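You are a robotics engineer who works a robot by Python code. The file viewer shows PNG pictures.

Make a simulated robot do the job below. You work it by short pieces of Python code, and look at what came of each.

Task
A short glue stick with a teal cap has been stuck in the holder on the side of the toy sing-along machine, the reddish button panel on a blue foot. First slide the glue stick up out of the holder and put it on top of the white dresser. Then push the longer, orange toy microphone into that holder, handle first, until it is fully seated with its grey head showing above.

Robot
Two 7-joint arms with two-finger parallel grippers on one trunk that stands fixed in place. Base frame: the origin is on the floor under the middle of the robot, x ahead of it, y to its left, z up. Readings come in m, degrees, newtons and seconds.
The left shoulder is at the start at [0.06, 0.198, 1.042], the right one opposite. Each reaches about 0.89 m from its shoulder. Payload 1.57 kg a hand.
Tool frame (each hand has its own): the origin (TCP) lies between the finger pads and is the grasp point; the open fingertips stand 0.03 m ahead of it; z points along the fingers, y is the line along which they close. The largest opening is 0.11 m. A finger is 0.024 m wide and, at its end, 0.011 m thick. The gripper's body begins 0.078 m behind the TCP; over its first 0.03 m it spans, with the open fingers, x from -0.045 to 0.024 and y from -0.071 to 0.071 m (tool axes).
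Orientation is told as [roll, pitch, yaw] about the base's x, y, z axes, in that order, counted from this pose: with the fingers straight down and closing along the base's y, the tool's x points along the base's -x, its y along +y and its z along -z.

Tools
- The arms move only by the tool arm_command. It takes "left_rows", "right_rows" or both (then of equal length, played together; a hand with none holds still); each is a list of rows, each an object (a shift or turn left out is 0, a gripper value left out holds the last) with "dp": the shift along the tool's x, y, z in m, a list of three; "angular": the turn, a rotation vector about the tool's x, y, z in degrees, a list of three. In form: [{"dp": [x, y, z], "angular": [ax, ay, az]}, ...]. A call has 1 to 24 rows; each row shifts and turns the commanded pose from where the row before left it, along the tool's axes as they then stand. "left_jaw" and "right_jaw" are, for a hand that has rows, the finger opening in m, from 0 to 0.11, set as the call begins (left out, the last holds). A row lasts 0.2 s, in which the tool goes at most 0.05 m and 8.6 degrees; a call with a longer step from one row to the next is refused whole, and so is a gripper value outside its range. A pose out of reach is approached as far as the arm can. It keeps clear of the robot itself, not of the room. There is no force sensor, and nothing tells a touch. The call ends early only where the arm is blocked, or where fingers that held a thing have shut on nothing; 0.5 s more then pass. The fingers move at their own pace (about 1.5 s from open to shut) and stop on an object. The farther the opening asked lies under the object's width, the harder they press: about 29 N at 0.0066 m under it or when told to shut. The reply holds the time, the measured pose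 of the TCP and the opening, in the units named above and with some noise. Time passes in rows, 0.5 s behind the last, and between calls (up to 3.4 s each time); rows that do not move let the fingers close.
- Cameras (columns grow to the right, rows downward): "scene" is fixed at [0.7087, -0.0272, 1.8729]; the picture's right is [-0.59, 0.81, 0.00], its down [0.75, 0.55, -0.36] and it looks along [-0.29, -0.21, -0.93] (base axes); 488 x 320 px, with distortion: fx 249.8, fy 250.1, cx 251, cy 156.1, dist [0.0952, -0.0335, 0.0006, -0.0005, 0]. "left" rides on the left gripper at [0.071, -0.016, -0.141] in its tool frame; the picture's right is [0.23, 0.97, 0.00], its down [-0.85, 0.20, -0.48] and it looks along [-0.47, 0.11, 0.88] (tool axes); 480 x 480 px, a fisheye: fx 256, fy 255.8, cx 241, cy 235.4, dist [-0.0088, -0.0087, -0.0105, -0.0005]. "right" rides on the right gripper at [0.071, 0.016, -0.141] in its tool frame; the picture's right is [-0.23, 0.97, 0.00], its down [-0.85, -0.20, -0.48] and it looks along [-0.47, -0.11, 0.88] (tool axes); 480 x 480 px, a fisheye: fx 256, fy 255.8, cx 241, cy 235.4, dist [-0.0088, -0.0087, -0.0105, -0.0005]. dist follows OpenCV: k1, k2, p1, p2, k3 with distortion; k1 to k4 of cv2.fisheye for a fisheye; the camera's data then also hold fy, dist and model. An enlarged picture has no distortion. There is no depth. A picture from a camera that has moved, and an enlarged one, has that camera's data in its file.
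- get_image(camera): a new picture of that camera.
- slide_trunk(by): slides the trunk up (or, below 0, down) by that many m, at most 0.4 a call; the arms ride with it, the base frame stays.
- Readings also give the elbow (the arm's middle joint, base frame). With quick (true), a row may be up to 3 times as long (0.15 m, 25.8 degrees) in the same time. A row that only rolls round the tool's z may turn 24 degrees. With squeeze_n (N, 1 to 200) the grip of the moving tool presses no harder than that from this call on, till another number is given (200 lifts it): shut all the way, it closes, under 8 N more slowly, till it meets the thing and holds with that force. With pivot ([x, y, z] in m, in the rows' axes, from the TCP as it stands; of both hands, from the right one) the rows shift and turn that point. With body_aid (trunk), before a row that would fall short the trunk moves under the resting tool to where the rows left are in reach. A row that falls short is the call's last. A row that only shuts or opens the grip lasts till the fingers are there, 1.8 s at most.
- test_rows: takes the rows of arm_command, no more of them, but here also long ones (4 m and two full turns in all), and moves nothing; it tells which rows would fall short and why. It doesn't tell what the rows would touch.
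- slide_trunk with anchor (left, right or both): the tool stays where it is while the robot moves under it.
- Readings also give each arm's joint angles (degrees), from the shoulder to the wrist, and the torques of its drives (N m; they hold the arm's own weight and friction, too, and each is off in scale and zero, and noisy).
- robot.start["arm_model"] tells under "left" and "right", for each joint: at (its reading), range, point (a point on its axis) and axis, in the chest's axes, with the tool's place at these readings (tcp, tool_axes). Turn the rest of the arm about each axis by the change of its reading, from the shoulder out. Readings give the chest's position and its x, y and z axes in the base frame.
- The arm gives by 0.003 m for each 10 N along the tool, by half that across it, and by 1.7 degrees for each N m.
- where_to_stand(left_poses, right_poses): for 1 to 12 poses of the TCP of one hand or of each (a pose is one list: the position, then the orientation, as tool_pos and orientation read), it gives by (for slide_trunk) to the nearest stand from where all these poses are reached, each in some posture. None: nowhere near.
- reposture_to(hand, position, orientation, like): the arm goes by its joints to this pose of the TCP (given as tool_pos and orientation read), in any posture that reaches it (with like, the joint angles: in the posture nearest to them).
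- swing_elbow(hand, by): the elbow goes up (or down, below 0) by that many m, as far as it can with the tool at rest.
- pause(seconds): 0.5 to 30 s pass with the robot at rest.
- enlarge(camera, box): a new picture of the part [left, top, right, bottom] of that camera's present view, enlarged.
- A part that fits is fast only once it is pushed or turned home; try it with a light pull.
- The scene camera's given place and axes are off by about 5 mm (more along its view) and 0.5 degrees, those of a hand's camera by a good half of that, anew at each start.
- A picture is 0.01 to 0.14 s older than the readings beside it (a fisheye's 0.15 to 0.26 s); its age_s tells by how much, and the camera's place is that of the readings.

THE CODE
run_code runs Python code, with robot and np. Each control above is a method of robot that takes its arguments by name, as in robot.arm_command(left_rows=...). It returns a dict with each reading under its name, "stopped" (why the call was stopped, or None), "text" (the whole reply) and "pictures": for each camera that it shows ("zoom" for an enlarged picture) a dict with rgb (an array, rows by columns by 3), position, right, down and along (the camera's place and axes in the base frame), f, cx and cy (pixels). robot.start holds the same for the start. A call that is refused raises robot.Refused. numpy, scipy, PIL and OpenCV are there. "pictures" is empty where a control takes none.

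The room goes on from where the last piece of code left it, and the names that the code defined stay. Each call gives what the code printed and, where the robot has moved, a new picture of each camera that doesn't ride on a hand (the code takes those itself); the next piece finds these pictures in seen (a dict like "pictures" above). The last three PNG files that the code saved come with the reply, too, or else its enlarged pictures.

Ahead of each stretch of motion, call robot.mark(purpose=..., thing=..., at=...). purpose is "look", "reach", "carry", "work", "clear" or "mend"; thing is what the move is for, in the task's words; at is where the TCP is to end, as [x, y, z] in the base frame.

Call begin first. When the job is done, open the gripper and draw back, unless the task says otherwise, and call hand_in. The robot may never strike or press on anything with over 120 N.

Request:
begin()

```text
The code runs in /workdir/runs/start0.
t: 0.0
left_tool_pos: [0.5598, 0.3259, 1.0004]
left_orientation: [-0.1, 0.1, 0.0]
left_opening: 0.11
left_joint angles: [-17.9, 28.9, -34.9, 75.3, -3.6, 75.7, -12.1]
left_joint torques: [-4.99, -11.25, 0.94, -7.67, -0.06, 0.04, 0.12]
left_elbow: [0.2322, 0.2542, 1.2953]
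right_tool_pos: [0.267, -0.3763, 1.0485]
right_orientation: [-0.1, 0.1, 0.0]
right_opening: 0.1101
right_joint angles: [36.6, -29.1, 9.7, 123.3, -13.3, 76.3, -25.6]
right_joint torques: [-1.28, -3.7, 1.75, -6.25, -0.03, 0.06, -0.07]
right_elbow: [-0.0331, -0.2256, 1.337]
trunk travel left (down, up): [-0.49, 0.1]
chest position: [-0.0004, -0.0006, 1.0418]
chest axes: [[1.0, -0.0002, -0.0011], [0.0002, 1.0, 0.0], [0.0011, 0.0, 1.0]]
at 0 s; pictures: scene
```

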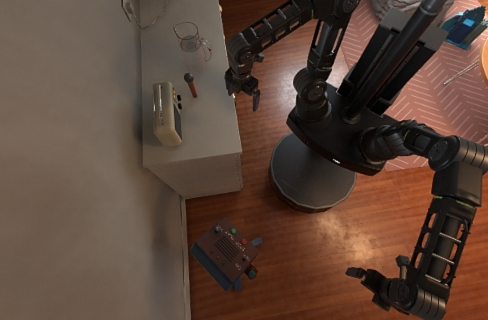

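```python
from PIL import Image
import json
print(robot.start.keys())
print(robot.start['arm_model'])
def save(p,name,scale=1):
    im=Image.fromarray(p['rgb'])
    if scale!=1: im=im.resize((int(im.width*scale),int(im.height*scale)),Image.LANCZOS)
    im.save(name)
s0=robot.start['pictures']['scene']
print({k:v for k,v in s0.items() if k!='rgb'})
save(s0,'s.png',3)
z1=robot.enlarge(camera='scene',box=[180,205,280,305])['pictures']['zoom']
z2=robot.enlarge(camera='scene',box=[140,50,240,150])['pictures']['zoom']
print({k:v for k,v in z1.items() if k!='rgb'},z1['rgb'].shape)
save(z1,'z1.png');save(z2,'z2.png')
```

```text
dict_keys(['stopped', 'text', 't', 'left_tool_pos', 'left_orientation', 'left_opening', 'left_joint angles', 'left_joint torques', 'left_elbow', 'right_tool_pos', 'right_orientation', 'right_opening', 'right_joint angles', 'right_joint torques', 'right_elbow', 'trunk travel left (down, up)', 'chest position', 'chest axes', 'pictures', 'arm_model'])
{'left': {'at': [-17.92, 28.93, -34.86, 75.34, -3.6, 75.7, -12.05], 'range': [[-129.0, 129.0], [-84.0, 118.0], [-147.0, 147.0], [2.0, 147.0], [-164.0, 164.0], [-81.0, 81.0], [-172.0, 172.0]], 'point': [[0.059, 0.1435, -0.1503], [0.0589, 0.1985, 0.0003], [0.1013, 0.2133, 0.081], [0.2314, 0.2539, 0.252], [0.3412, 0.2796, 0.2605], [0.5571, 0.3257, 0.2045], [0.5572, 0.3258, 0.1345]], 'axis': [[-0.001, 0.3429, 0.9394], [0.308, 0.8938, -0.326], [-0.4594, -0.1603, -0.8737], [-0.2235, 0.9728, -0.061], [-0.9479, -0.2024, 0.2459], [-0.2089, 0.9779, -0.0002], [-0.0011, 0.0, 1.0]], 'slides': [False, False, False, False, False, False, False], 'tcp': [0.5574, 0.3258, -0.0385], 'tool_axes': [[-1.0, -0.0001, -0.0011], [-0.0001, 1.0, 0.0], [0.0011, 0.0, -1.0]]}, 'right': {'at': [36.65, -29.14, 9.73, 123.32, -13.31, 76.3, -25.6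], 'range': [[-129.0, 129.0], [-84.0, 118.0], [-147.0, 147.0], [2.0, 147.0], [-164.0, 164.0], [-81.0, 81.0], [-172.0, 172.0]], 'point': [[0.059, -0.1434, -0.1503], [0.0589, -0.1984, 0.0003], [0.0227, -0.2008, 0.0853], [-0.0332, -0.2253, 0.2952], [0.0646, -0.2814, 0.304], [0.2642, -0.377, 0.2502], [0.2643, -0.377, 0.1802]], 'axis': [[0.001, 0.3429, -0.9394], [0.5966, 0.7537, 0.2757], [-0.3917, -0.0264, 0.9197], [0.4696, 0.8538, 0.2245], [0.8763, -0.4199, -0.2361], [0.4323, 0.9017, 0.0009], [0.0011, 0.0005, -1.0]], 'slides': [False, False, False, False, False, False, False], 'tcp': [0.2645, -0.3769, 0.0072], 'tool_axes': [[-1.0, 0.0002, -0.0011], [0.0002, 1.0, 0.0005], [0.0011, 0.0005, -1.0]]}}
{'position': array([ 0.7087, -0.0272,  1.8729]), 'right': array([-0.5883,  0.8087,  0.    ]), 'down': array([ 0.7546,  0.5489, -0.3596]), 'along': array([-0.2908, -0.2115, -0.9331]), 'f': 249.8, 'cx': 251.0, 'cy': 156.1, 'fy': 250.1, 'dist': array([ 0.0952, -0.0335,  0.0006, -0.0005,  0.    ]), 'model': 'radial', 'age_s': 0.068}
{'position': array([ 0.7087, -0.0272,  1.8729]), 'right': array([-0.5883,  0.8087,  0.    ]), 'down': array([ 0.7546,  0.5489, -0.3596]), 'along': array([-0.2908, -0.2115, -0.9331]), 'f': 834.3, 'cx': 312.8, 'cy': -161.4, 'age_s': 0.068} (321, 488, 3)
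at 0 s; pictures: s.png, z1.png, z2.png
```

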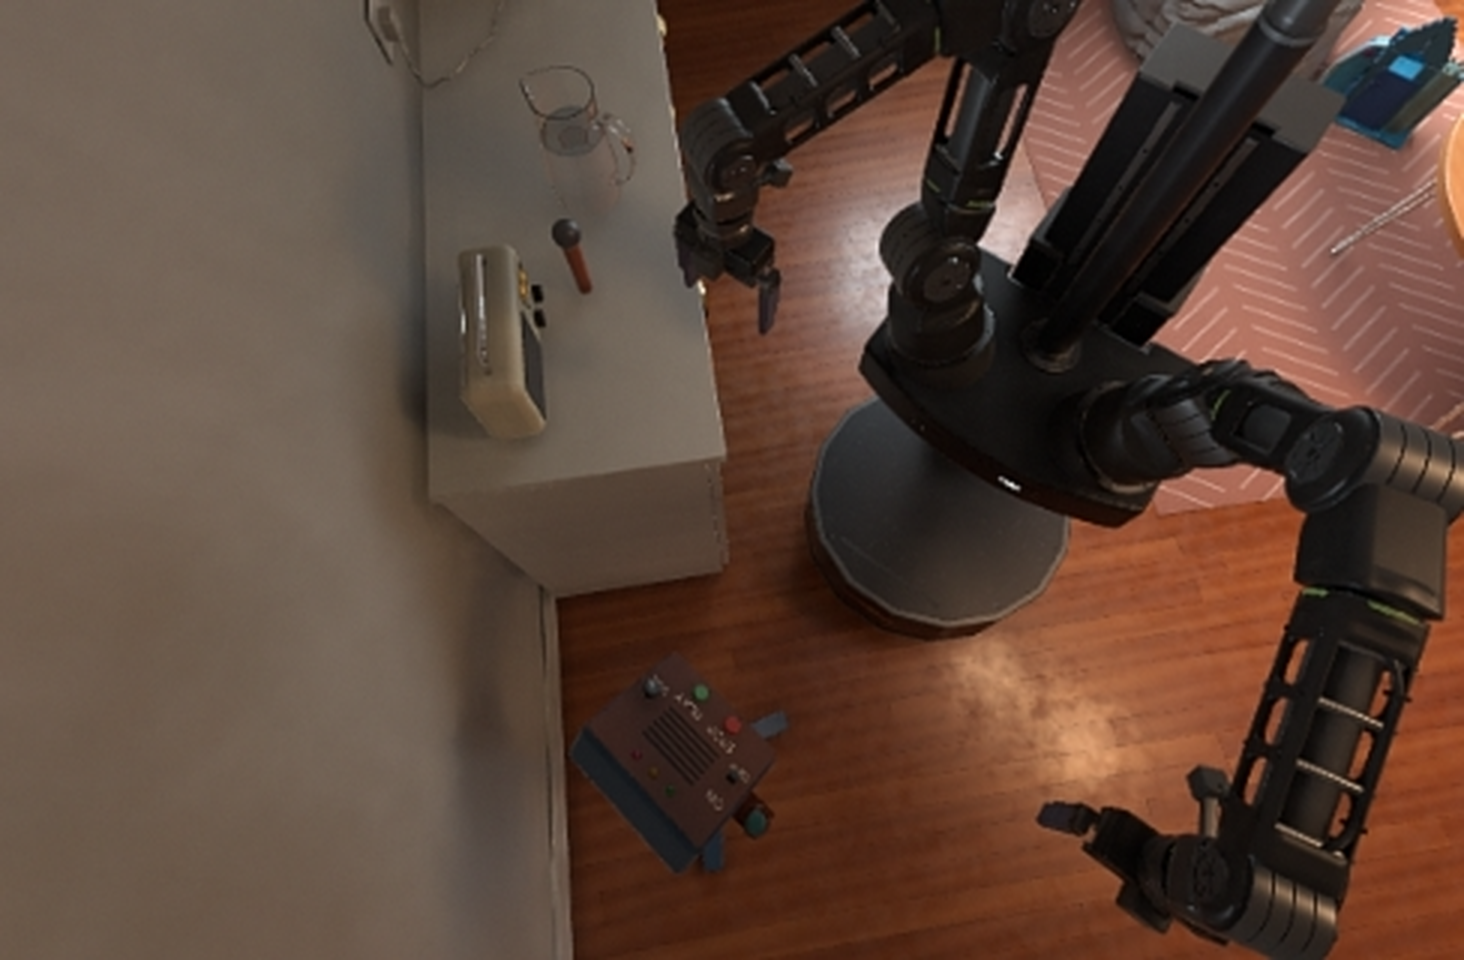

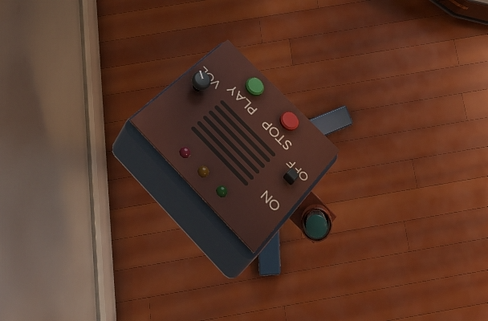

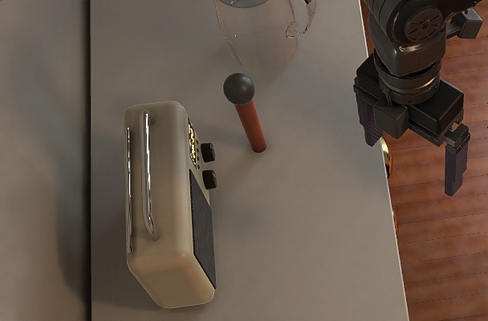

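```python
z3=robot.enlarge(camera='scene',box=[226,255,278,289])['pictures']['zoom']
z4=robot.enlarge(camera='scene',box=[166,68,218,102])['pictures']['zoom']
l0=robot.get_image(camera='left')['pictures']['left']
r0=robot.get_image(camera='right')['pictures']['right']
for p in (z3,z4,l0,r0): print({k:v for k,v in p.items() if k!='rgb'},p['rgb'].shape)
Image.fromarray(np.vstack([z3['rgb'],z4['rgb']])).resize((976,2*(z3['rgb'].shape[0]+z4['rgb'].shape[0])),Image.LANCZOS).save('a.png')
save(l0,'l.png',2);save(r0,'r.png',2)
```

```text
{'position': array([ 0.7087, -0.0272,  1.8729]), 'right': array([-0.5883,  0.8087,  0.    ]), 'down': array([ 0.7546,  0.5489, -0.3596]), 'along': array([-0.2908, -0.2115, -0.9331]), 'f': 2378.8, 'cx': 234.0, 'cy': -920.2, 'age_s': 0.068} (321, 488, 3)
{'position': array([ 0.7087, -0.0272,  1.8729]), 'right': array([-0.5883,  0.8087,  0.    ]), 'down': array([ 0.7546,  0.5489, -0.3596]), 'along': array([-0.2908, -0.2115, -0.9331]), 'f': 2378.8, 'cx': 797.8, 'cy': 828.4, 'age_s': 0.068} (321, 488, 3)
{'position': array([0.4893, 0.3091, 1.1413]), 'right': array([-0.2264,  0.9741,  0.0014]), 'down': array([0.8553, 0.1981, 0.4789]), 'along': array([ 0.4661,  0.1095, -0.8779]), 'f': 256.0, 'cx': 241.0, 'cy': 235.4, 'fy': 255.8, 'dist': array([-0.0088, -0.0087, -0.0105, -0.0005]), 'model': 'fisheye', 'age_s': 0.214} (480, 480, 3)
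{'position': array([ 0.195 , -0.3584,  1.1879]), 'right': array([2.272e-01, 9.738e-01, 5.000e-04]), 'down': array([ 0.8556, -0.1999,  0.4775]), 'along': array([ 0.4651, -0.108 , -0.8786]), 'f': 256.0, 'cx': 241.0, 'cy': 235.4, 'fy': 255.8, 'dist': array([-0.0088, -0.0087, -0.0105, -0.0005]), 'model': 'fisheye', 'age_s': 0.185} (480, 480, 3)
at 0 s; pictures: a.png, l.png, r.png
```

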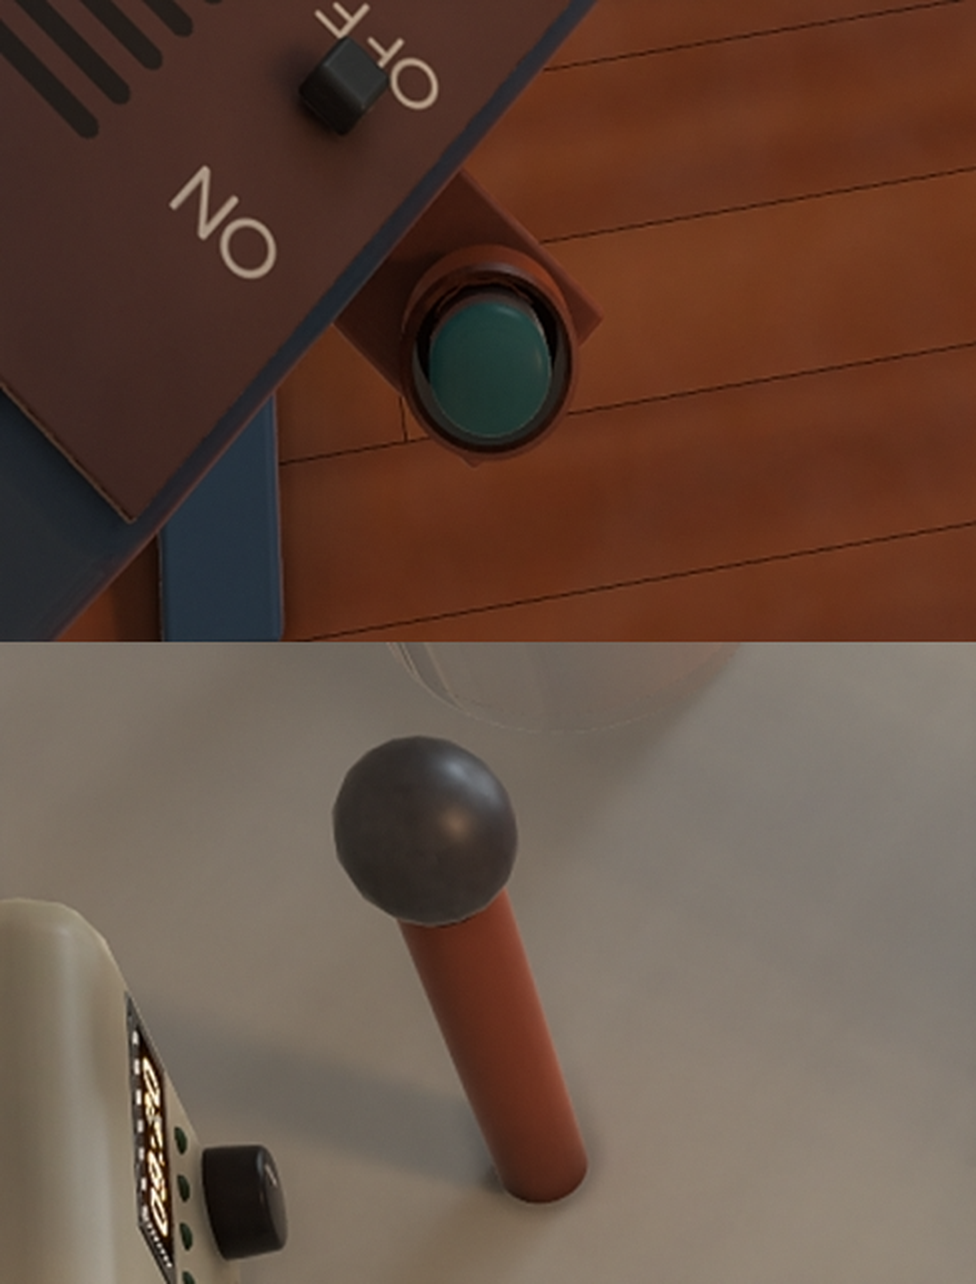

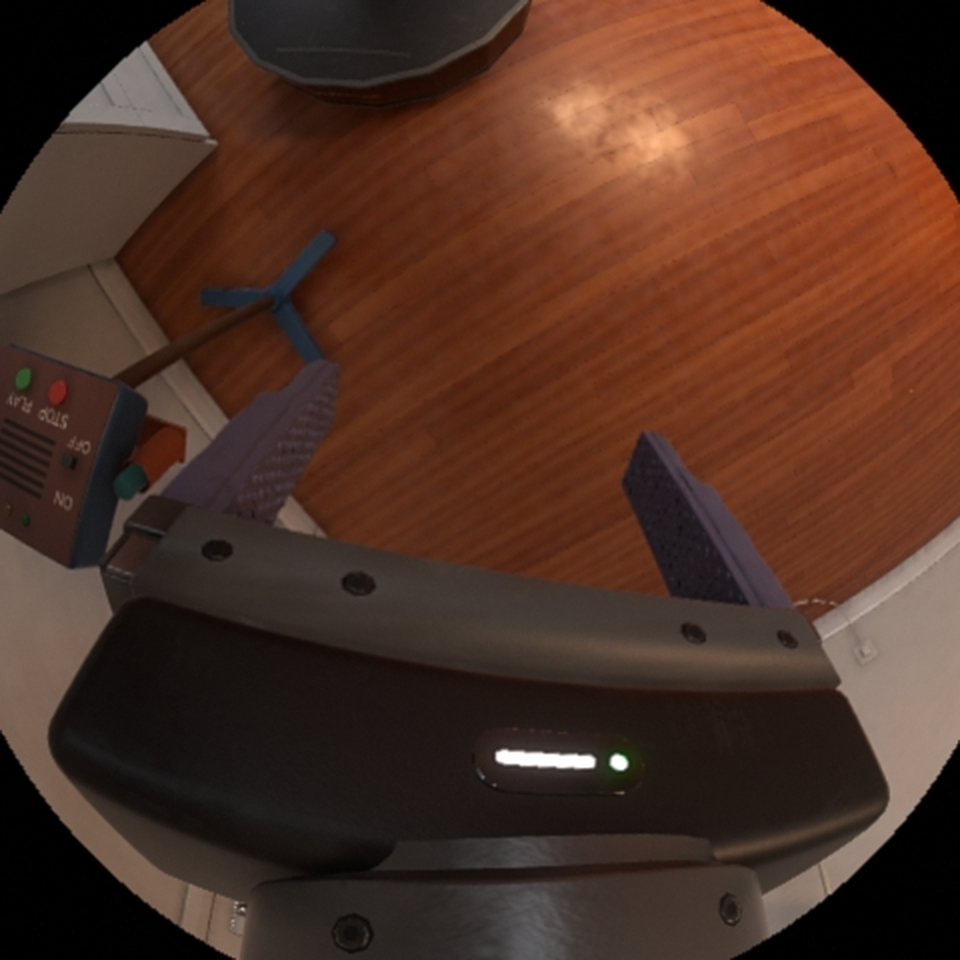

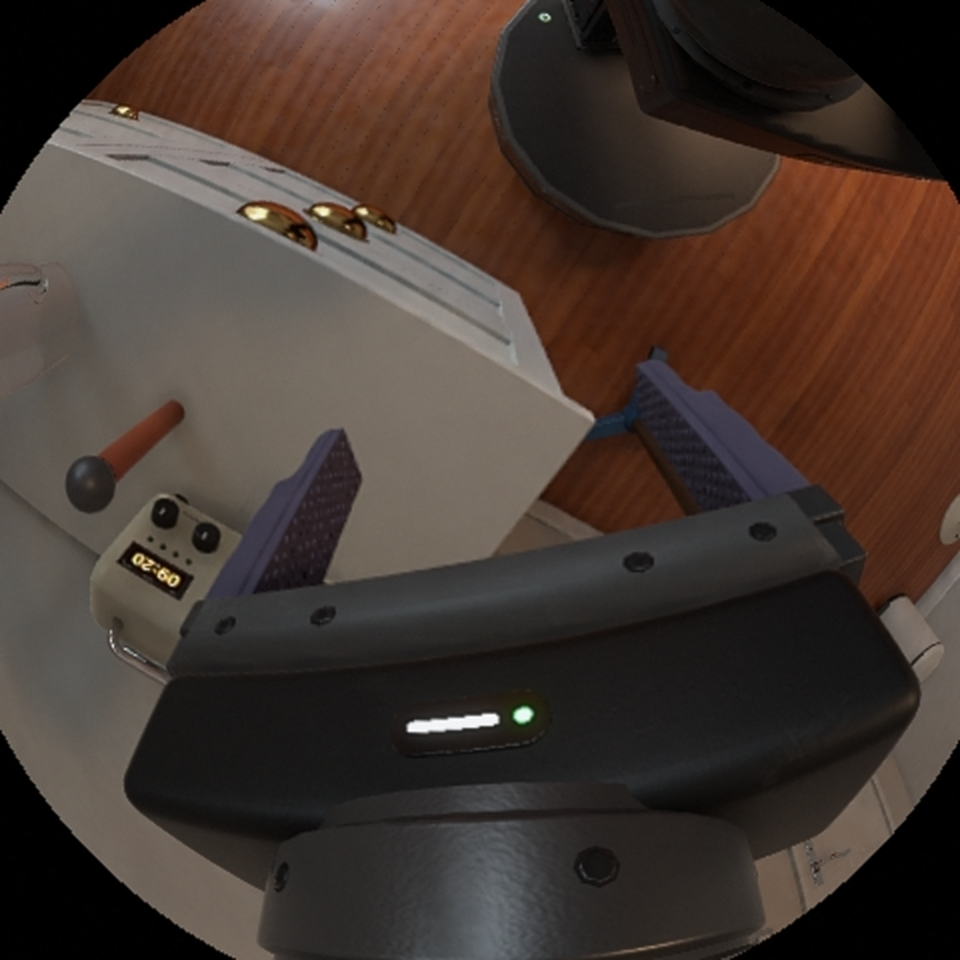

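```python
zl=robot.enlarge(camera='left',box=[35,190,115,270])['pictures']['zoom']
zr=robot.enlarge(camera='right',box=[20,180,110,270])['pictures']['zoom']
zl2=robot.enlarge(camera='left',box=[0,150,140,290])['pictures']['zoom']
for p in (zl,zr,zl2): print({k:v for k,v in p.items() if k!='rgb'},p['rgb'].shape)
save(zl,'zl.png',2);save(zr,'zr.png',2);save(zl2,'zl2.png',2)
```

```text
{'position': array([0.4893, 0.3091, 1.1413]), 'right': array([-0.2264,  0.9741,  0.0014]), 'down': array([0.8553, 0.1981, 0.4789]), 'along': array([ 0.4661,  0.1095, -0.8779]), 'f': 885.8, 'cx': 956.6, 'cy': 265.6, 'age_s': 0.214} (480, 480, 3)
{'position': array([ 0.195 , -0.3584,  1.1879]), 'right': array([2.272e-01, 9.738e-01, 5.000e-04]), 'down': array([ 0.8556, -0.1999,  0.4775]), 'along': array([ 0.4651, -0.108 , -0.8786]), 'f': 709.3, 'cx': 880.0, 'cy': 282.4, 'age_s': 0.185} (480, 480, 3)
{'position': array([0.4893, 0.3091, 1.1413]), 'right': array([-0.2264,  0.9741,  0.0014]), 'down': array([0.8553, 0.1981, 0.4789]), 'along': array([ 0.4661,  0.1095, -0.8779]), 'f': 413.4, 'cx': 652.3, 'cy': 285.4, 'age_s': 0.214} (480, 480, 3)
at 0 s; pictures: zl.png, zr.png, zl2.png
```

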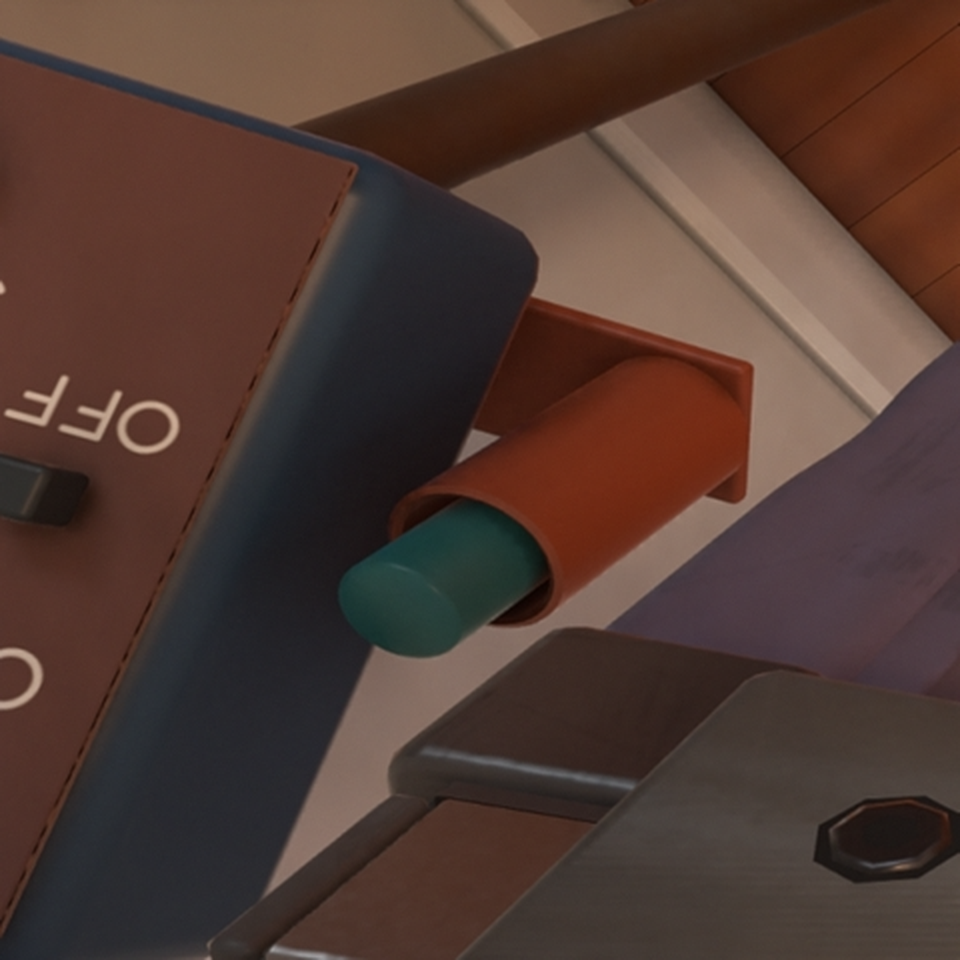

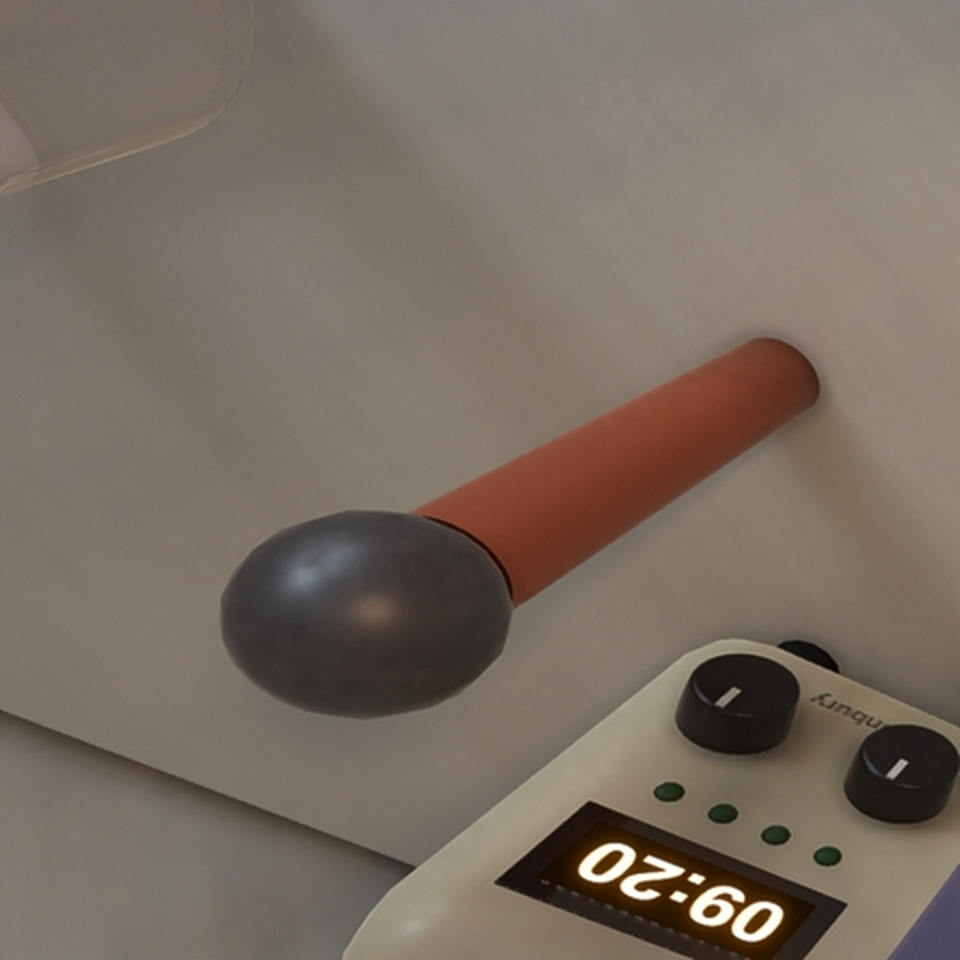

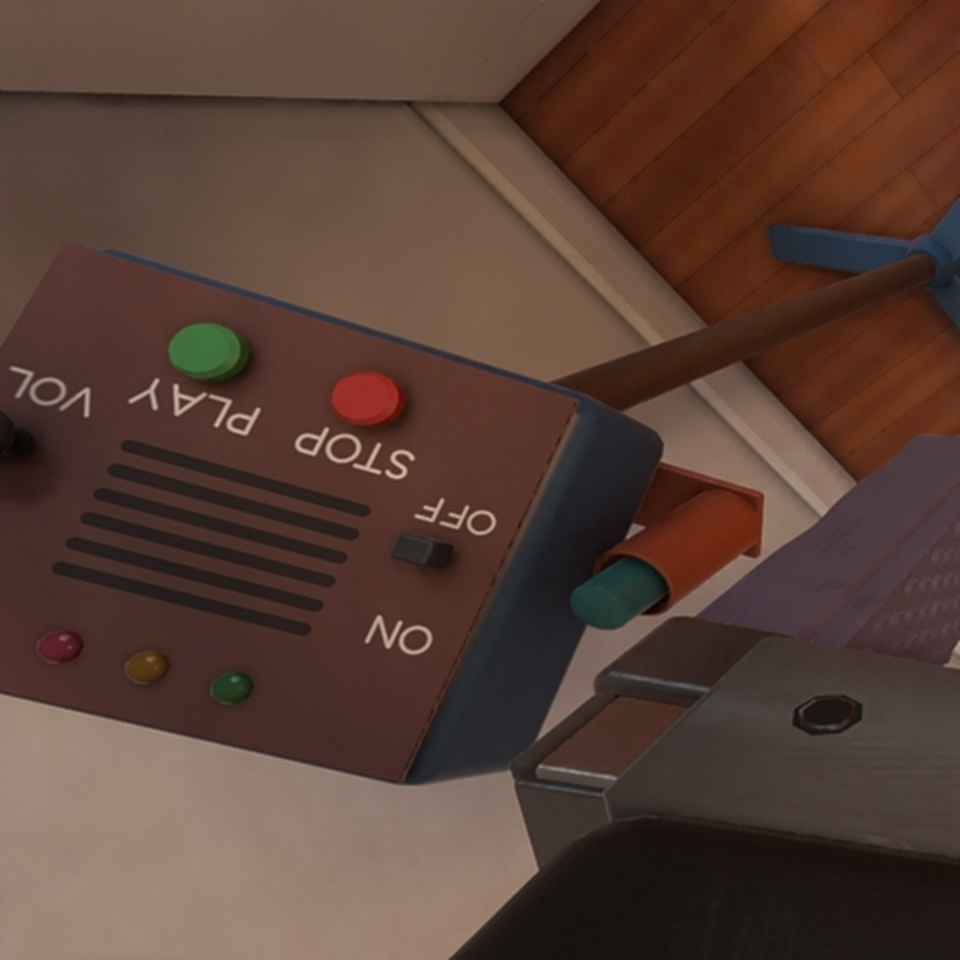

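```python
import cv2
from scipy.spatial.transform import Rotation as Rot
np.set_printoptions(precision=4,suppress=True,linewidth=150)
def ray(p,u,v,s=1):
    # u,v in picture scaled by s
    u=(u+0.5)/s-0.5; v=(v+0.5)/s-0.5
    K=np.array([[p['f'],0,p['cx']],[0,p.get('fy',p['f']),p['cy']],[0,0,1]])
    pt=np.array([[[u,v]]],float)
    m=p.get('model')
    if m=='fisheye': x,y=cv2.fisheye.undistortPoints(pt,K,np.array(p['dist'],float))[0,0]
    elif m=='radial': x,y=cv2.undistortPoints(pt,K,np.array(p['dist'],float))[0,0]
    else: x,y=(u-K[0,2])/K[0,0],(v-K[1,2])/K[1,1]
    d=x*p['right']+y*p['down']+p['along']
    return np.array(p['position'],float),d/np.linalg.norm(d)
def proj(p,X,s=1):
    X=np.atleast_2d(X)-p['position']
    c=np.stack([X@p['right'],X@p['down'],X@p['along']],1)
    K=np.array([[p['f'],0,p['cx']],[0,p.get('fy',p['f']),p['cy']],[0,0,1]])
    m=p.get('model')
    if m=='fisheye': uv=cv2.fisheye.projectPoints(c[None],np.zeros(3),np.zeros(3),K,np.array(p['dist'],float))[0][0]
    elif m=='radial': uv=cv2.projectPoints(c,np.zeros(3),np.zeros(3),K,np.array(p['dist'],float))[0][:,0]
    else: uv=c[:,:2]/c[:,2:]*[K[0,0],K[1,1]]+[K[0,2],K[1,2]]
    return (uv+0.5)*s-0.5
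def tri(*rs):
    A=np.zeros((3,3));b=np.zeros(3)
    for o,d in rs:
        M=np.eye(3)-np.outer(d,d);A+=M;b+=M@o
    X=np.linalg.solve(A,b)
    return X,[round(float(np.linalg.norm(np.cross(X-o,d))),4) for o,d in rs]
def onz(r,z):
    o,d=r;return o+d*(z-o[2])/d[2]
print('cap top',tri(ray(z3,490,376,2),ray(zl,399,609,2)))
print('rim',tri(ray(z3,489,362,2),ray(zl,478,555,2)))
print('plate corner',tri(ray(z3,602,318,2),ray(zl,745,365,2)))
print('plate corner2',tri(ray(z3,472,467,2),ray(zl,736,502,2)))
print('switch',tri(ray(z3,340,88,2),ray(zl2,412,548,2)))
print('stop',tri(ray(z1,289,121),ray(zl2,364,398,2)))
print('play',tri(ray(z1,254,87),ray(zl2,203,350,2)))
print('panel near-left',tri(ray(z1,338,152),ray(zl2,578,402,2)))
print('panel far-left',tri(ray(z1,255,255),ray(zl2,403,781,2)))
print('panel near-right',tri(ray(z1,227,41),ray(zl2,68,243,2)))
print('led g',tri(ray(z1,222,191),ray(zl2,231,687,2)))
print('led r',tri(ray(z1,185,153),ray(zl2,59,647,2)))
print('mic head',tri(ray(z4,425,829-642,2),ray(zr,366,614,2)))
print('mic base',tri(ray(z4,543,1165-642,2),ray(zr,781,374,2)))
print('dresser corner',tri(ray(s0,724,456,3),ray(r0,594,418,2)))
print('radio knob',tri(ray(z4,270,1200-642,2),ray(zr,745,685,2)))
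```

```text
cap top (array([0.7671, 0.021 , 0.797 ]), [0.0023, 0.0023])
rim (array([0.7668, 0.0207, 0.7719]), [0.0028, 0.0028])
plate corner (array([0.7481, 0.0391, 0.6914]), [0.0022, 0.0022])
plate corner2 (array([0.7906, 0.0339, 0.6938]), [0.0033, 0.0033])
switch (array([ 0.7395, -0.0375,  0.8152]), [0.0006, 0.0006])
stop (array([ 0.6903, -0.0773,  0.778 ]), [0.001, 0.001])
play (array([ 0.6829, -0.1376,  0.7788]), [0.0002, 0.0002])
panel near-left (array([ 0.6837, -0.0063,  0.7511]), [0.0016, 0.0016])
panel far-left (array([ 0.8249, -0.0199,  0.8663]), [0.0022, 0.0022])
panel near-right (array([ 0.6568, -0.204 ,  0.7563]), [0.0002, 0.0002])
led g (array([ 0.7969, -0.0892,  0.8554]), [0.0024, 0.0024])
led r (array([ 0.7897, -0.1485,  0.8564]), [0.0017, 0.0017])
mic head (array([ 0.2759, -0.6896,  0.927 ]), [0.0049, 0.0049])
mic base (array([ 0.276 , -0.6868,  0.7877]), [0.0071, 0.0071])
dresser corner (array([ 0.3786, -0.3125,  0.7975]), [0.01, 0.01])
radio knob (array([ 0.3477, -0.7017,  0.8457]), [0.0059, 0.0059])
at 0 s; pictures: none, as the robot has not moved
```

```python
g1=robot.enlarge(camera='scene',box=[338,250,428,315])['pictures']['zoom']
g2=robot.enlarge(camera='scene',box=[205,58,290,115])['pictures']['zoom']
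Image.fromarray(np.vstack([g1['rgb'],g2['rgb']])).resize((976,2*(g1['rgb'].shape[0]+g2['rgb'].shape[0])),Image.LANCZOS).save('a.png')
f1=robot.enlarge(camera='right',box=[90,200,200,310])['pictures']['zoom']
f2=robot.enlarge(camera='right',box=[305,165,415,275])['pictures']['zoom']
save(f1,'f1.png',2);save(f2,'f2.png',2)
R0=np.diag([-1.,1,-1])
def Rof(o): return Rot.from_euler('xyz',o,degrees=True).as_matrix()@R0
def oof(R): return Rot.from_matrix(R@R0.T).as_euler('xyz',degrees=True)
print(Rof([0,-60,-12]))
for tilt in (45,55,65):
  for yaw in (-6,-15):
    r=robot.where_to_stand(right_poses=[[0.76,0.021,0.80,0,-tilt,yaw],[0.76,0.021,0.92,0,-tilt,yaw],[0.276,-0.68,0.90,0,-tilt,-60],[0.35,-0.5,0.89,0,-tilt,-50]])
    print(tilt,yaw,r['text'])
for n,(u,v) in dict(front_corner=(724,456),front_far=(657,5),back_corner=(432,497),back_far=(420,5),jug=(572,130),radio_c1=(545,428),radio_c2=(497,437)).items():
    print(n,onz(ray(s0,u,v,3),0.79))
```

```text
[[-0.4891  0.2079  0.8471]
 [ 0.104   0.9781 -0.1801]
 [-0.866  -0.     -0.5   ]]
45 -6 by: -0.1
45 -15 by: -0.1
55 -6 by: -0.2
55 -15 by: None
65 -6 by: -0.3
65 -15 by: None
front_corner [ 0.3808 -0.3235  0.79  ]
front_far [-0.3036 -0.9977  0.79  ]
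back_corner [ 0.6917 -0.6377  0.79  ]
back_far [-0.0258 -1.358   0.79  ]
jug [ 0.0298 -0.9321  0.79  ]
radio_c1 [ 0.5081 -0.5789  0.79  ]
radio_c2 [ 0.563 -0.628  0.79 ]
at 0 s; pictures: scene, a.png, f1.png, f2.png
```

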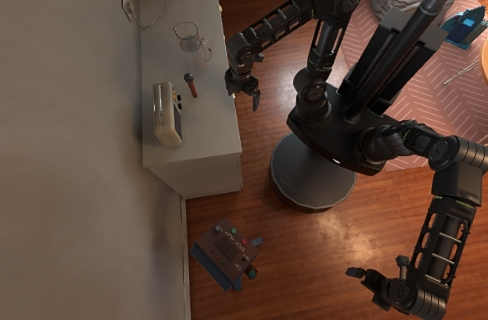

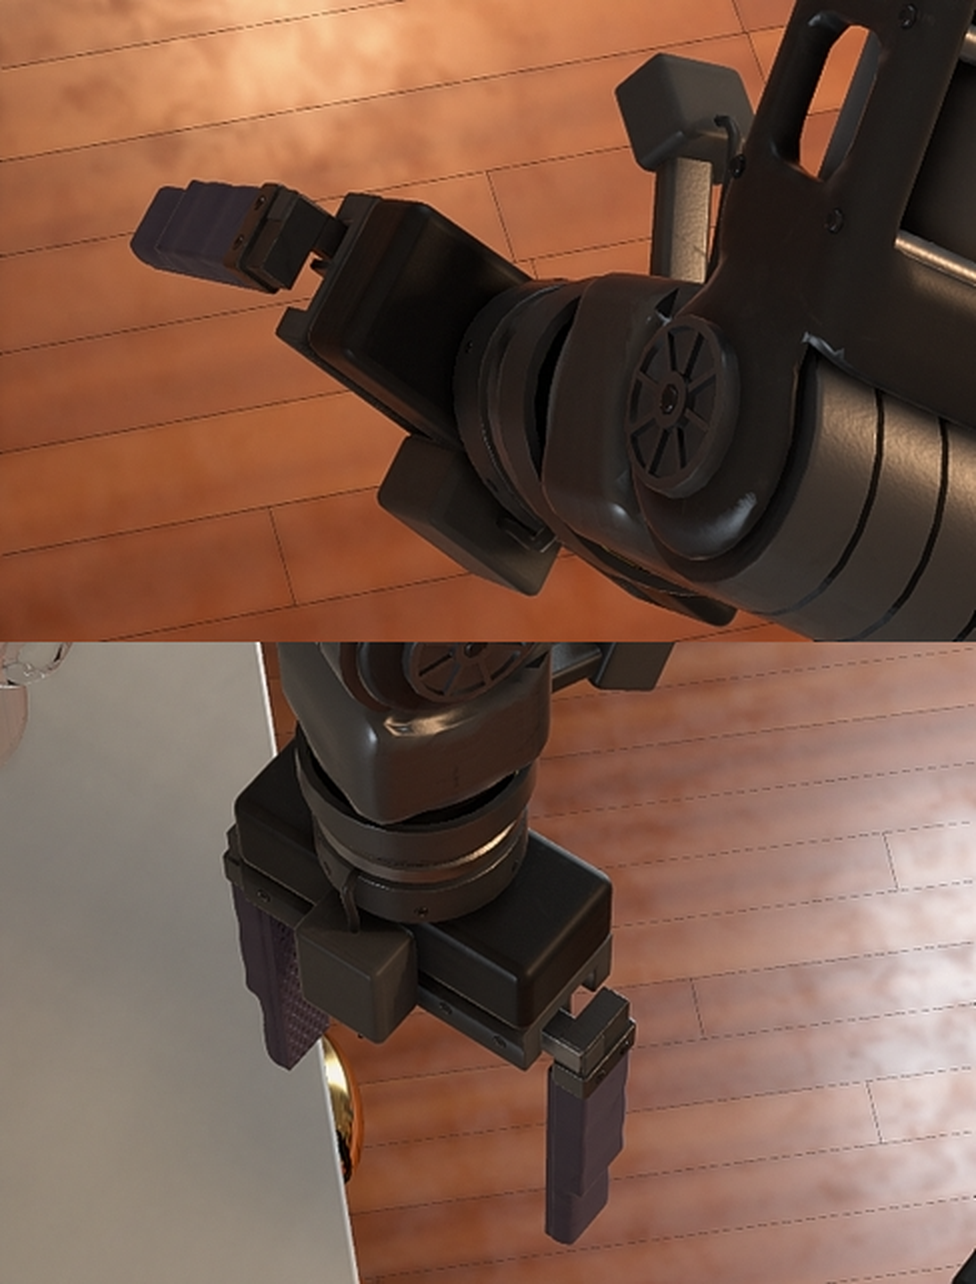

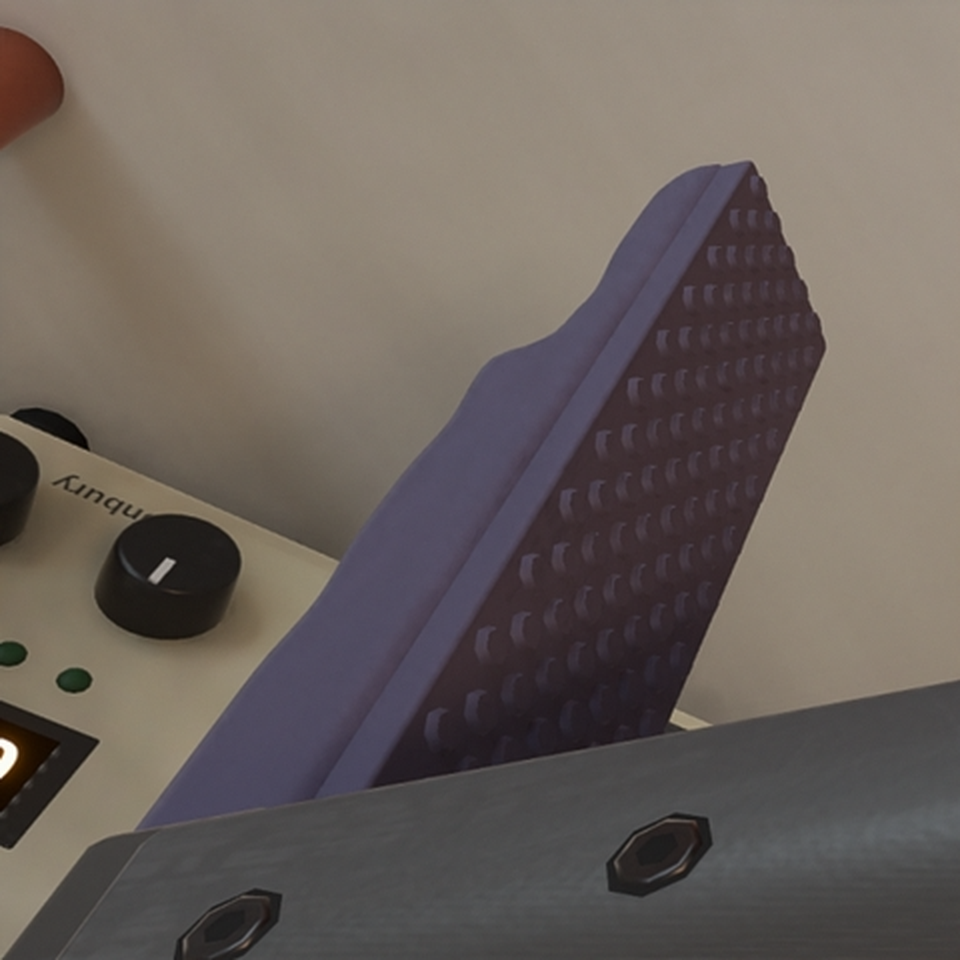

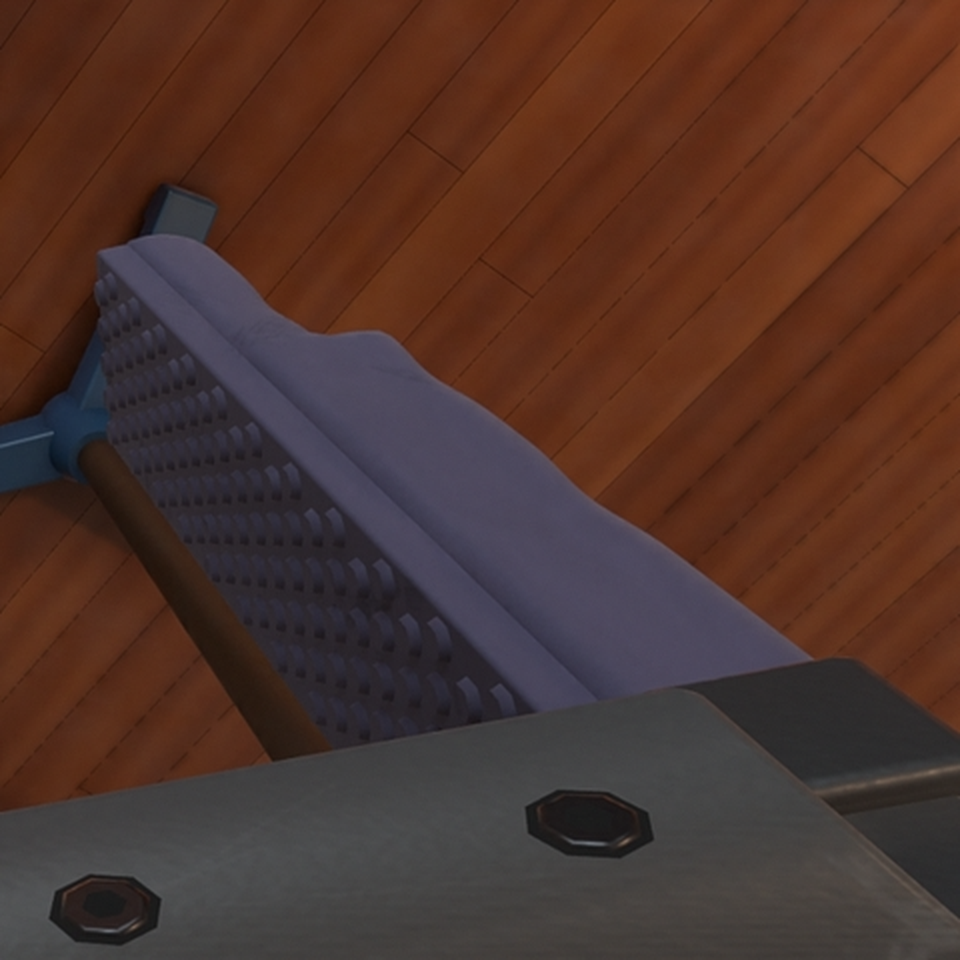

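```python
st=robot.start
Rr=Rof(st['right_orientation']);Pr=np.array(st['right_tool_pos'])
def totool(r,P,R): return R.T@(r[0]-P),R.T@r[1]
def onax(r,i,val):
    o,d=r;return o+d*(val-o[i])/d[i]
for p,pts in ((f1,[(752,161),(720,165),(690,170),(655,195),(600,285),(555,335),(495,357),(440,432),(370,520),(312,607),(220,715),(138,828),(372,785)]),(f2,[(100,252),(130,240),(165,234),(205,245),(265,303),(315,333),(385,333),(440,380),(520,432),(595,502),(700,575),(810,658),(562,703)])):
    for u,v in pts: print((u,v),onax(totool(ray(p,u,v,2),Pr,Rr),0,0.012))
print(onax(totool(ray(f1,826,348,2),Pr,Rr),0,-0.012))
print(Rr.T@(f1['position']-Pr))
```

```text
(752, 161) [ 0.012  -0.048   0.0283]
(720, 165) [ 0.012  -0.0517  0.0292]
(690, 170) [ 0.012  -0.0552  0.0297]
(655, 195) [ 0.012  -0.0575  0.0247]
(600, 285) [ 0.012  -0.0567  0.0049]
(555, 335) [ 0.012  -0.0579 -0.004 ]
(495, 357) [ 0.012  -0.0627 -0.0058]
(440, 432) [ 0.012  -0.0627 -0.0179]
(370, 520) [ 0.012  -0.0632 -0.0299]
(312, 607) [ 0.012  -0.0626 -0.0404]
(220, 715) [ 0.012  -0.0637 -0.0512]
(138, 828) [ 0.012  -0.0635 -0.0611]
(372, 785) [ 0.012  -0.0485 -0.0612]
(100, 252) [0.012  0.0597 0.0283]
(130, 240) [0.012  0.0633 0.03  ]
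(165, 234) [0.012  0.0668 0.0294]
(205, 245) [0.012  0.069  0.0236]
(265, 303) [0.012  0.0683 0.0053]
(315, 333) [ 0.012   0.0693 -0.0037]
(385, 333) [ 0.012   0.074  -0.0068]
(440, 380) [ 0.012   0.0736 -0.0178]
(520, 432) [ 0.012   0.0743 -0.0289]
(595, 502) [ 0.012   0.0734 -0.0406]
(700, 575) [ 0.012   0.0739 -0.0514]
(810, 658) [ 0.012   0.0739 -0.0614]
(562, 703) [ 0.012   0.0607 -0.0613]
[-0.012  -0.0493  0.0313]
[ 0.0722  0.0177 -0.1393]
at 0 s; pictures: none, as the robot has not moved
```

```python
from scipy.optimize import least_squares
AM=robot.start['arm_model']
def fk(q,hand='right',chest=np.array([0,0,1.042])):
    m=AM[hand];R=np.eye(3);t=np.zeros(3);pts=[]
    for i in range(7):
        a=np.array(m['axis'][i]);a=a/np.linalg.norm(a);p=np.array(m['point'][i])
        pts.append(R@p+t+chest)
        Ri=Rot.from_rotvec(a*np.radians(q[i]-m['at'][i])).as_matrix()
        t=R@(p-Ri@p)+t;R=R@Ri
    return R@np.array(m['tcp'])+t+chest,R@np.array(m['tool_axes']).T,np.array(pts)
def ik(P,R,q0,hand='right',chest=np.array([0,0,1.042])):
    rg=np.array(AM[hand]['range'])
    def f(q):
        p,r,_=fk(q,hand,chest)
        return np.r_[(p-P)*100,Rot.from_matrix(r@R.T).as_rotvec()*30,(q-q0)*0.0005]
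    s=least_squares(f,np.clip(q0,rg[:,0]+1,rg[:,1]-1),bounds=(rg[:,0],rg[:,1]))
    return s.x,np.linalg.norm(s.fun[:6])
q0=np.array(st['right_joint angles'])
for tilt in (45,50,55,60):
  for yaw in (0,-6,-10):
    for P in ([0.755,0.021,0.795],[0.755,0.021,0.90]):
        r=robot.where_to_stand(right_poses=[P+[0,-tilt,yaw]])
        q,e=ik(np.array(P),Rof([0,-tilt,yaw]),q0)
        print(tilt,yaw,P[2],r['text'],q.round(0),round(e,3))
  for P,yaw in (([0.276,-0.68,0.90],-60),([0.35,-0.5,0.89],-40),([0.42,-0.48,0.89],-30)):
        r=robot.where_to_stand(right_poses=[P+[0,-tilt,yaw]])
        q,e=ik(np.array(P),Rof([0,-tilt,yaw]),q0)
        print('   ',tilt,yaw,P,r['text'],q.round(0),round(e,3))
```

```text
45 0 0.795 by: 0.0 [-43.  79. -43.  68.   2.  10.  33.] 0.0
45 0 0.9 by: 0.0 [-41.  63. -32.  70. -25.  20.  46.] 0.0
45 -6 0.795 by: 0.0 [-45.  81. -45.  65.  -6.  15.  49.] 0.0
45 -6 0.9 by: 0.0 [-39.  64. -27.  67. -39.  27.  62.] 0.0
45 -10 0.795 by: 0.0 [-44.  82. -44.  62. -15.  19.  60.] 0.0
45 -10 0.9 by: 0.0 [-36.  64. -20.  64. -49.  33.  70.] 0.0
    45 -60 [0.276, -0.68, 0.9] by: 0.0 [ 56.   0. -10. 126.   1.  -9. -12.] 0.0
    45 -40 [0.35, -0.5, 0.89] by: -0.1 [ 16. -11. -30. 147.  24. -19. -43.] 0.288
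    45 -30 [0.42, -0.48, 0.89] by: 0.0 [ 45.  -2.   5. 140.  10. -15. -29.] 0.0
50 0 0.795 by: -0.1 [  -4.   72.   23.   72. -118.   40.   97.] 0.0
50 0 0.9 by: 0.0 [-17.  58.   9.  75. -93.  34.  86.] 0.0
50 -6 0.795 by: -0.1 [ -12.   72.   15.   69. -110.   41.  101.] 0.0
50 -6 0.9 by: 0.0 [-23.  60.   2.  72. -86.  36.  89.] 0.0
50 -10 0.795 by: -0.1 [ -17.   73.    8.   66. -102.   41.  103.] 0.0
50 -10 0.9 by: 0.0 [-28.  62.  -4.  69. -79.  38.  90.] 0.0
    50 -60 [0.276, -0.68, 0.9] by: 0.0 [ 57.   1. -10. 129.  -5. -17.  -6.] 0.0
    50 -40 [0.35, -0.5, 0.89] by: -0.1 [ -51.  -84.  -73.  147.   47.  -73. -121.] 1.584
    50 -30 [0.42, -0.48, 0.89] by: 0.0 [ 44.  -1.   3. 143.  -0. -23. -19.] 0.0
55 0 0.795 by: -0.1 [   1.   75.   30.   75. -132.   46.  102.] 0.0
55 0 0.9 by: 0.0 [  -6.   60.   24.   79. -114.   43.   95.] 0.0
55 -6 0.795 by: -0.1 [  -6.   74.   23.   72. -125.   48.  108.] 0.0
55 -6 0.9 by: 0.0 [ -13.   61.   17.   75. -108.   45.   99.] 0.0
55 -10 0.795 by: -0.1 [ -12.   75.   17.   69. -118.   48.  110.] 0.0
55 -10 0.9 by: 0.0 [ -18.   62.   11.   73. -102.   46.  101.] 0.0
    55 -60 [0.276, -0.68, 0.9] by: 0.0 [ 58.   2. -10. 131.  -8. -26.  -4.] 0.0
    55 -40 [0.35, -0.5, 0.89] by: -0.2 [ -49.  -84.  -77.  147.   41.  -68. -119.] 2.754
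    55 -30 [0.42, -0.48, 0.89] by: 0.0 [ 45.   1.   2. 145.  -6. -33. -15.] 0.0
60 0 0.795 by: -0.1 [-19.  70.  -1.  77.  48. -36. -49.] 0.0
60 0 0.9 by: 0.0 [  -1.   63.   32.   82. -128.   48.  101.] 0.0
60 -6 0.795 by: -0.1 [  -4.   76.   26.   74. -136.   53.  113.] 0.0
60 -6 0.9 by: 0.0 [  -8.   63.   24.   79. -122.   51.  106.] 0.0
60 -10 0.795 by: -0.1 [-59. 102. -70.  71.  28.   5.  48.] 0.0
60 -10 0.9 by: 0.0 [ -13.   63.   19.   76. -116.   52.  107.] 0.0
    60 -60 [0.276, -0.68, 0.9] by: 0.0 [ 60.   4.  -9. 134.  -9. -35.  -3.] 0.0
    60 -40 [0.35, -0.5, 0.89] by: -0.2 [-33.  40. -93. 147. -30. -53.  40.] 3.73
    60 -30 [0.42, -0.48, 0.89] by: -0.1 [ 46.   4.   1. 147. -10. -42. -13.] 0.003
at 0 s; pictures: scene
```

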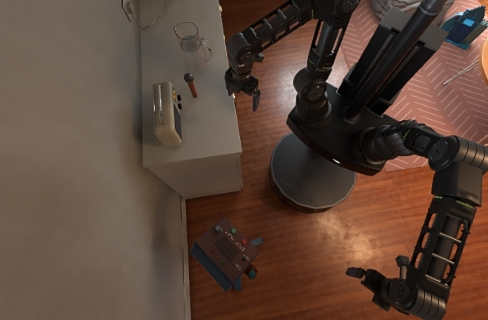

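```python
for dz in (-0.15,-0.2,-0.25,-0.3):
  ch=np.array([0,0,1.042+dz]);print('dz',dz)
  for tilt in (50,60):
    for P,yaw,qq in (([0.757,0.021,0.80],-8,[-15,45,10,80,-40,30,40]),([0.757,0.021,0.91],-8,[-15,45,10,80,-40,30,40]),([0.39,-0.50,0.90],-35,q0),([0.276,-0.68,0.90],-60,q0),([0.24,-0.61,0.93],-60,q0)):
        q,e=ik(np.array(P),Rof([0,-tilt,yaw]),np.array(qq,float),chest=ch)
        print('  ',tilt,yaw,P,q.round(0),round(e,3),fk(q,chest=ch)[2][3].round(2))
for tilt in (50,60):
    print(robot.where_to_stand(right_poses=[[0.757,0.021,0.80,0,-tilt,-8],[0.757,0.021,0.91,0,-tilt,-8],[0.39,-0.5,0.9,0,-50,-35],[0.276,-0.68,0.90,0,-tilt,-60],[0.24,-0.61,0.93,0,-tilt,-60]])['text'])
```

```text
dz -0.15
   50 -8 [0.757, 0.021, 0.8] [-35.  58. -16.  68. -61.  33.  77.] 0.0 [ 0.29 -0.1   1.07]
   50 -8 [0.757, 0.021, 0.91] [-33.  52.  -6.  59. -56.  46.  61.] 0.0 [ 0.28 -0.12  1.09]
   50 -35 [0.39, -0.5, 0.9] [ 53. -28.  13. 136.  -4.  10.  -8.] 0.0 [-0.01 -0.21  1.2 ]
   50 -60 [0.276, -0.68, 0.9] [ 67. -18.   3. 121.  -7.   9.  -3.] 0.0 [ 0.04 -0.25  1.2 ]
   50 -60 [0.24, -0.61, 0.93] [ 65. -35.   2. 132.  -5.  15.  -4.] 0.0 [-0.   -0.17  1.19]
   60 -8 [0.757, 0.021, 0.8] [-33.  57. -10.  76. -95.  36. 106.] 0.0 [ 0.29 -0.11  1.07]
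   60 -8 [0.757, 0.021, 0.91] [-38.  49. -14.  71. -73.  37.  82.] 0.0 [ 0.27 -0.12  1.11]
   60 -35 [0.39, -0.5, 0.9] [ 46. -29.   6. 143.   0.  -6. -14.] 0.0 [-0.02 -0.21  1.19]
   60 -60 [0.276, -0.68, 0.9] [ 60. -19.  -4. 129.   3.  -7. -15.] 0.0 [ 0.02 -0.25  1.2 ]
   60 -60 [0.24, -0.61, 0.93] [ 63. -37.  -1. 140.   1.  -1. -12.] 0.0 [-0.01 -0.16  1.19]
dz -0.2
   50 -8 [0.757, 0.021, 0.8] [-34.  54. -11.  65. -59.  39.  70.] 0.0 [ 0.29 -0.11  1.03]
   50 -8 [0.757, 0.021, 0.91] [-32.  52.  -3.  51. -53.  52.  54.] 0.0 [ 0.28 -0.12  1.04]
   50 -35 [0.39, -0.5, 0.9] [ 50. -32.  12. 130.  -6.  19.  -5.] 0.0 [-0.02 -0.19  1.14]
   50 -60 [0.276, -0.68, 0.9] [ 63. -21.   1. 116. -10.  18.   1.] 0.0 [ 0.02 -0.24  1.15]
   50 -60 [0.24, -0.61, 0.93] [ 63. -37.   2. 125.  -8.  25.  -1.] 0.0 [-0.01 -0.16  1.14]
   60 -8 [0.757, 0.021, 0.8] [-37.  53. -15.  75. -83.  34.  95.] 0.0 [ 0.28 -0.11  1.04]
   60 -8 [0.757, 0.021, 0.91] [-37.  47. -11.  65. -67.  41.  73.] 0.0 [ 0.26 -0.12  1.06]
   60 -35 [0.39, -0.5, 0.9] [ 48. -34.   9. 138.  -1.   4. -11.] 0.0 [-0.03 -0.19  1.14]
   60 -60 [0.276, -0.68, 0.9] [ 65. -23.   1. 124.   0.   2. -10.] 0.0 [ 0.02 -0.22  1.15]
   60 -60 [0.24, -0.61, 0.93] [ 64. -41.   1. 134.  -2.   9.  -7.] 0.0 [-0.02 -0.14  1.14]
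dz -0.25
   50 -8 [0.757, 0.021, 0.8] [-33.  52.  -7.  60. -57.  45.  63.] 0.0 [ 0.28 -0.12  0.99]
   50 -8 [0.757, 0.021, 0.91] [-32.  54.  -1.  38. -50.  60.  46.] 0.0 [ 0.29 -0.11  0.98]
   50 -35 [0.39, -0.5, 0.9] [ 48. -33.  12. 122.  -7.  28.  -3.] 0.0 [-0.03 -0.19  1.09]
   50 -60 [0.276, -0.68, 0.9] [ 60. -23.   0. 109. -12.  27.   3.] 0.0 [ 0.02 -0.23  1.1 ]
   50 -60 [0.24, -0.61, 0.93] [ 60. -38.   2. 117. -11.  33.   2.] 0.0 [-0.02 -0.16  1.09]
   60 -8 [0.757, 0.021, 0.8] [-38.  50. -15.  71. -74.  36.  84.] 0.0 [ 0.27 -0.11  1.01]
   60 -8 [0.757, 0.021, 0.91] [-37.  47.  -8.  57. -62.  47.  63.] 0.0 [ 0.26 -0.13  1.02]
   60 -35 [0.39, -0.5, 0.9] [ 48. -37.  10. 131.  -2.  13.  -8.] 0.0 [-0.04 -0.18  1.08]
   60 -60 [0.276, -0.68, 0.9] [ 65. -26.   3. 118.  -4.  11.  -4.] 0.0 [ 0.02 -0.21  1.1 ]
   60 -60 [0.24, -0.61, 0.93] [ 63. -43.   2. 127.  -5.  18.  -3.] 0.0 [-0.02 -0.13  1.08]
dz -0.3
   50 -8 [0.757, 0.021, 0.8] [-32.  51.  -4.  53. -54.  51.  56.] 0.0 [ 0.28 -0.12  0.94]
   50 -8 [0.757, 0.021, 0.91] [-33.  64.   5.  13. -52.  72.  35.] 0.625 [ 0.3  -0.08  0.9 ]
   50 -35 [0.39, -0.5, 0.9] [ 47. -34.  13. 114.  -8.  37.  -1.] 0.0 [-0.03 -0.19  1.04]
   50 -60 [0.276, -0.68, 0.9] [ 57. -23.  -0. 101. -13.  36.   3.] 0.0 [ 0.01 -0.23  1.05]
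   50 -60 [0.24, -0.61, 0.93] [ 58. -37.   2. 109. -12.  42.   3.] 0.0 [-0.02 -0.16  1.04]
   60 -8 [0.757, 0.021, 0.8] [-38.  48. -11.  66. -68.  40.  74.] 0.0 [ 0.26 -0.12  0.96]
   60 -8 [0.757, 0.021, 0.91] [-36.  49.  -5.  46. -58.  53.  54.] 0.0 [ 0.27 -0.12  0.96]
   60 -35 [0.39, -0.5, 0.9] [ 47. -38.  11. 124.  -4.  22.  -6.] 0.0 [-0.05 -0.17  1.03]
   60 -60 [0.276, -0.68, 0.9] [ 63. -28.   2. 111.  -9.  19.  -0.] 0.0 [ 0.01 -0.2   1.05]
   60 -60 [0.24, -0.61, 0.93] [ 61. -43.   2. 118.  -8.  27.  -0.] 0.0 [-0.03 -0.13  1.03]
by: 0.0
by: -0.1
at 0 s; pictures: scene
```

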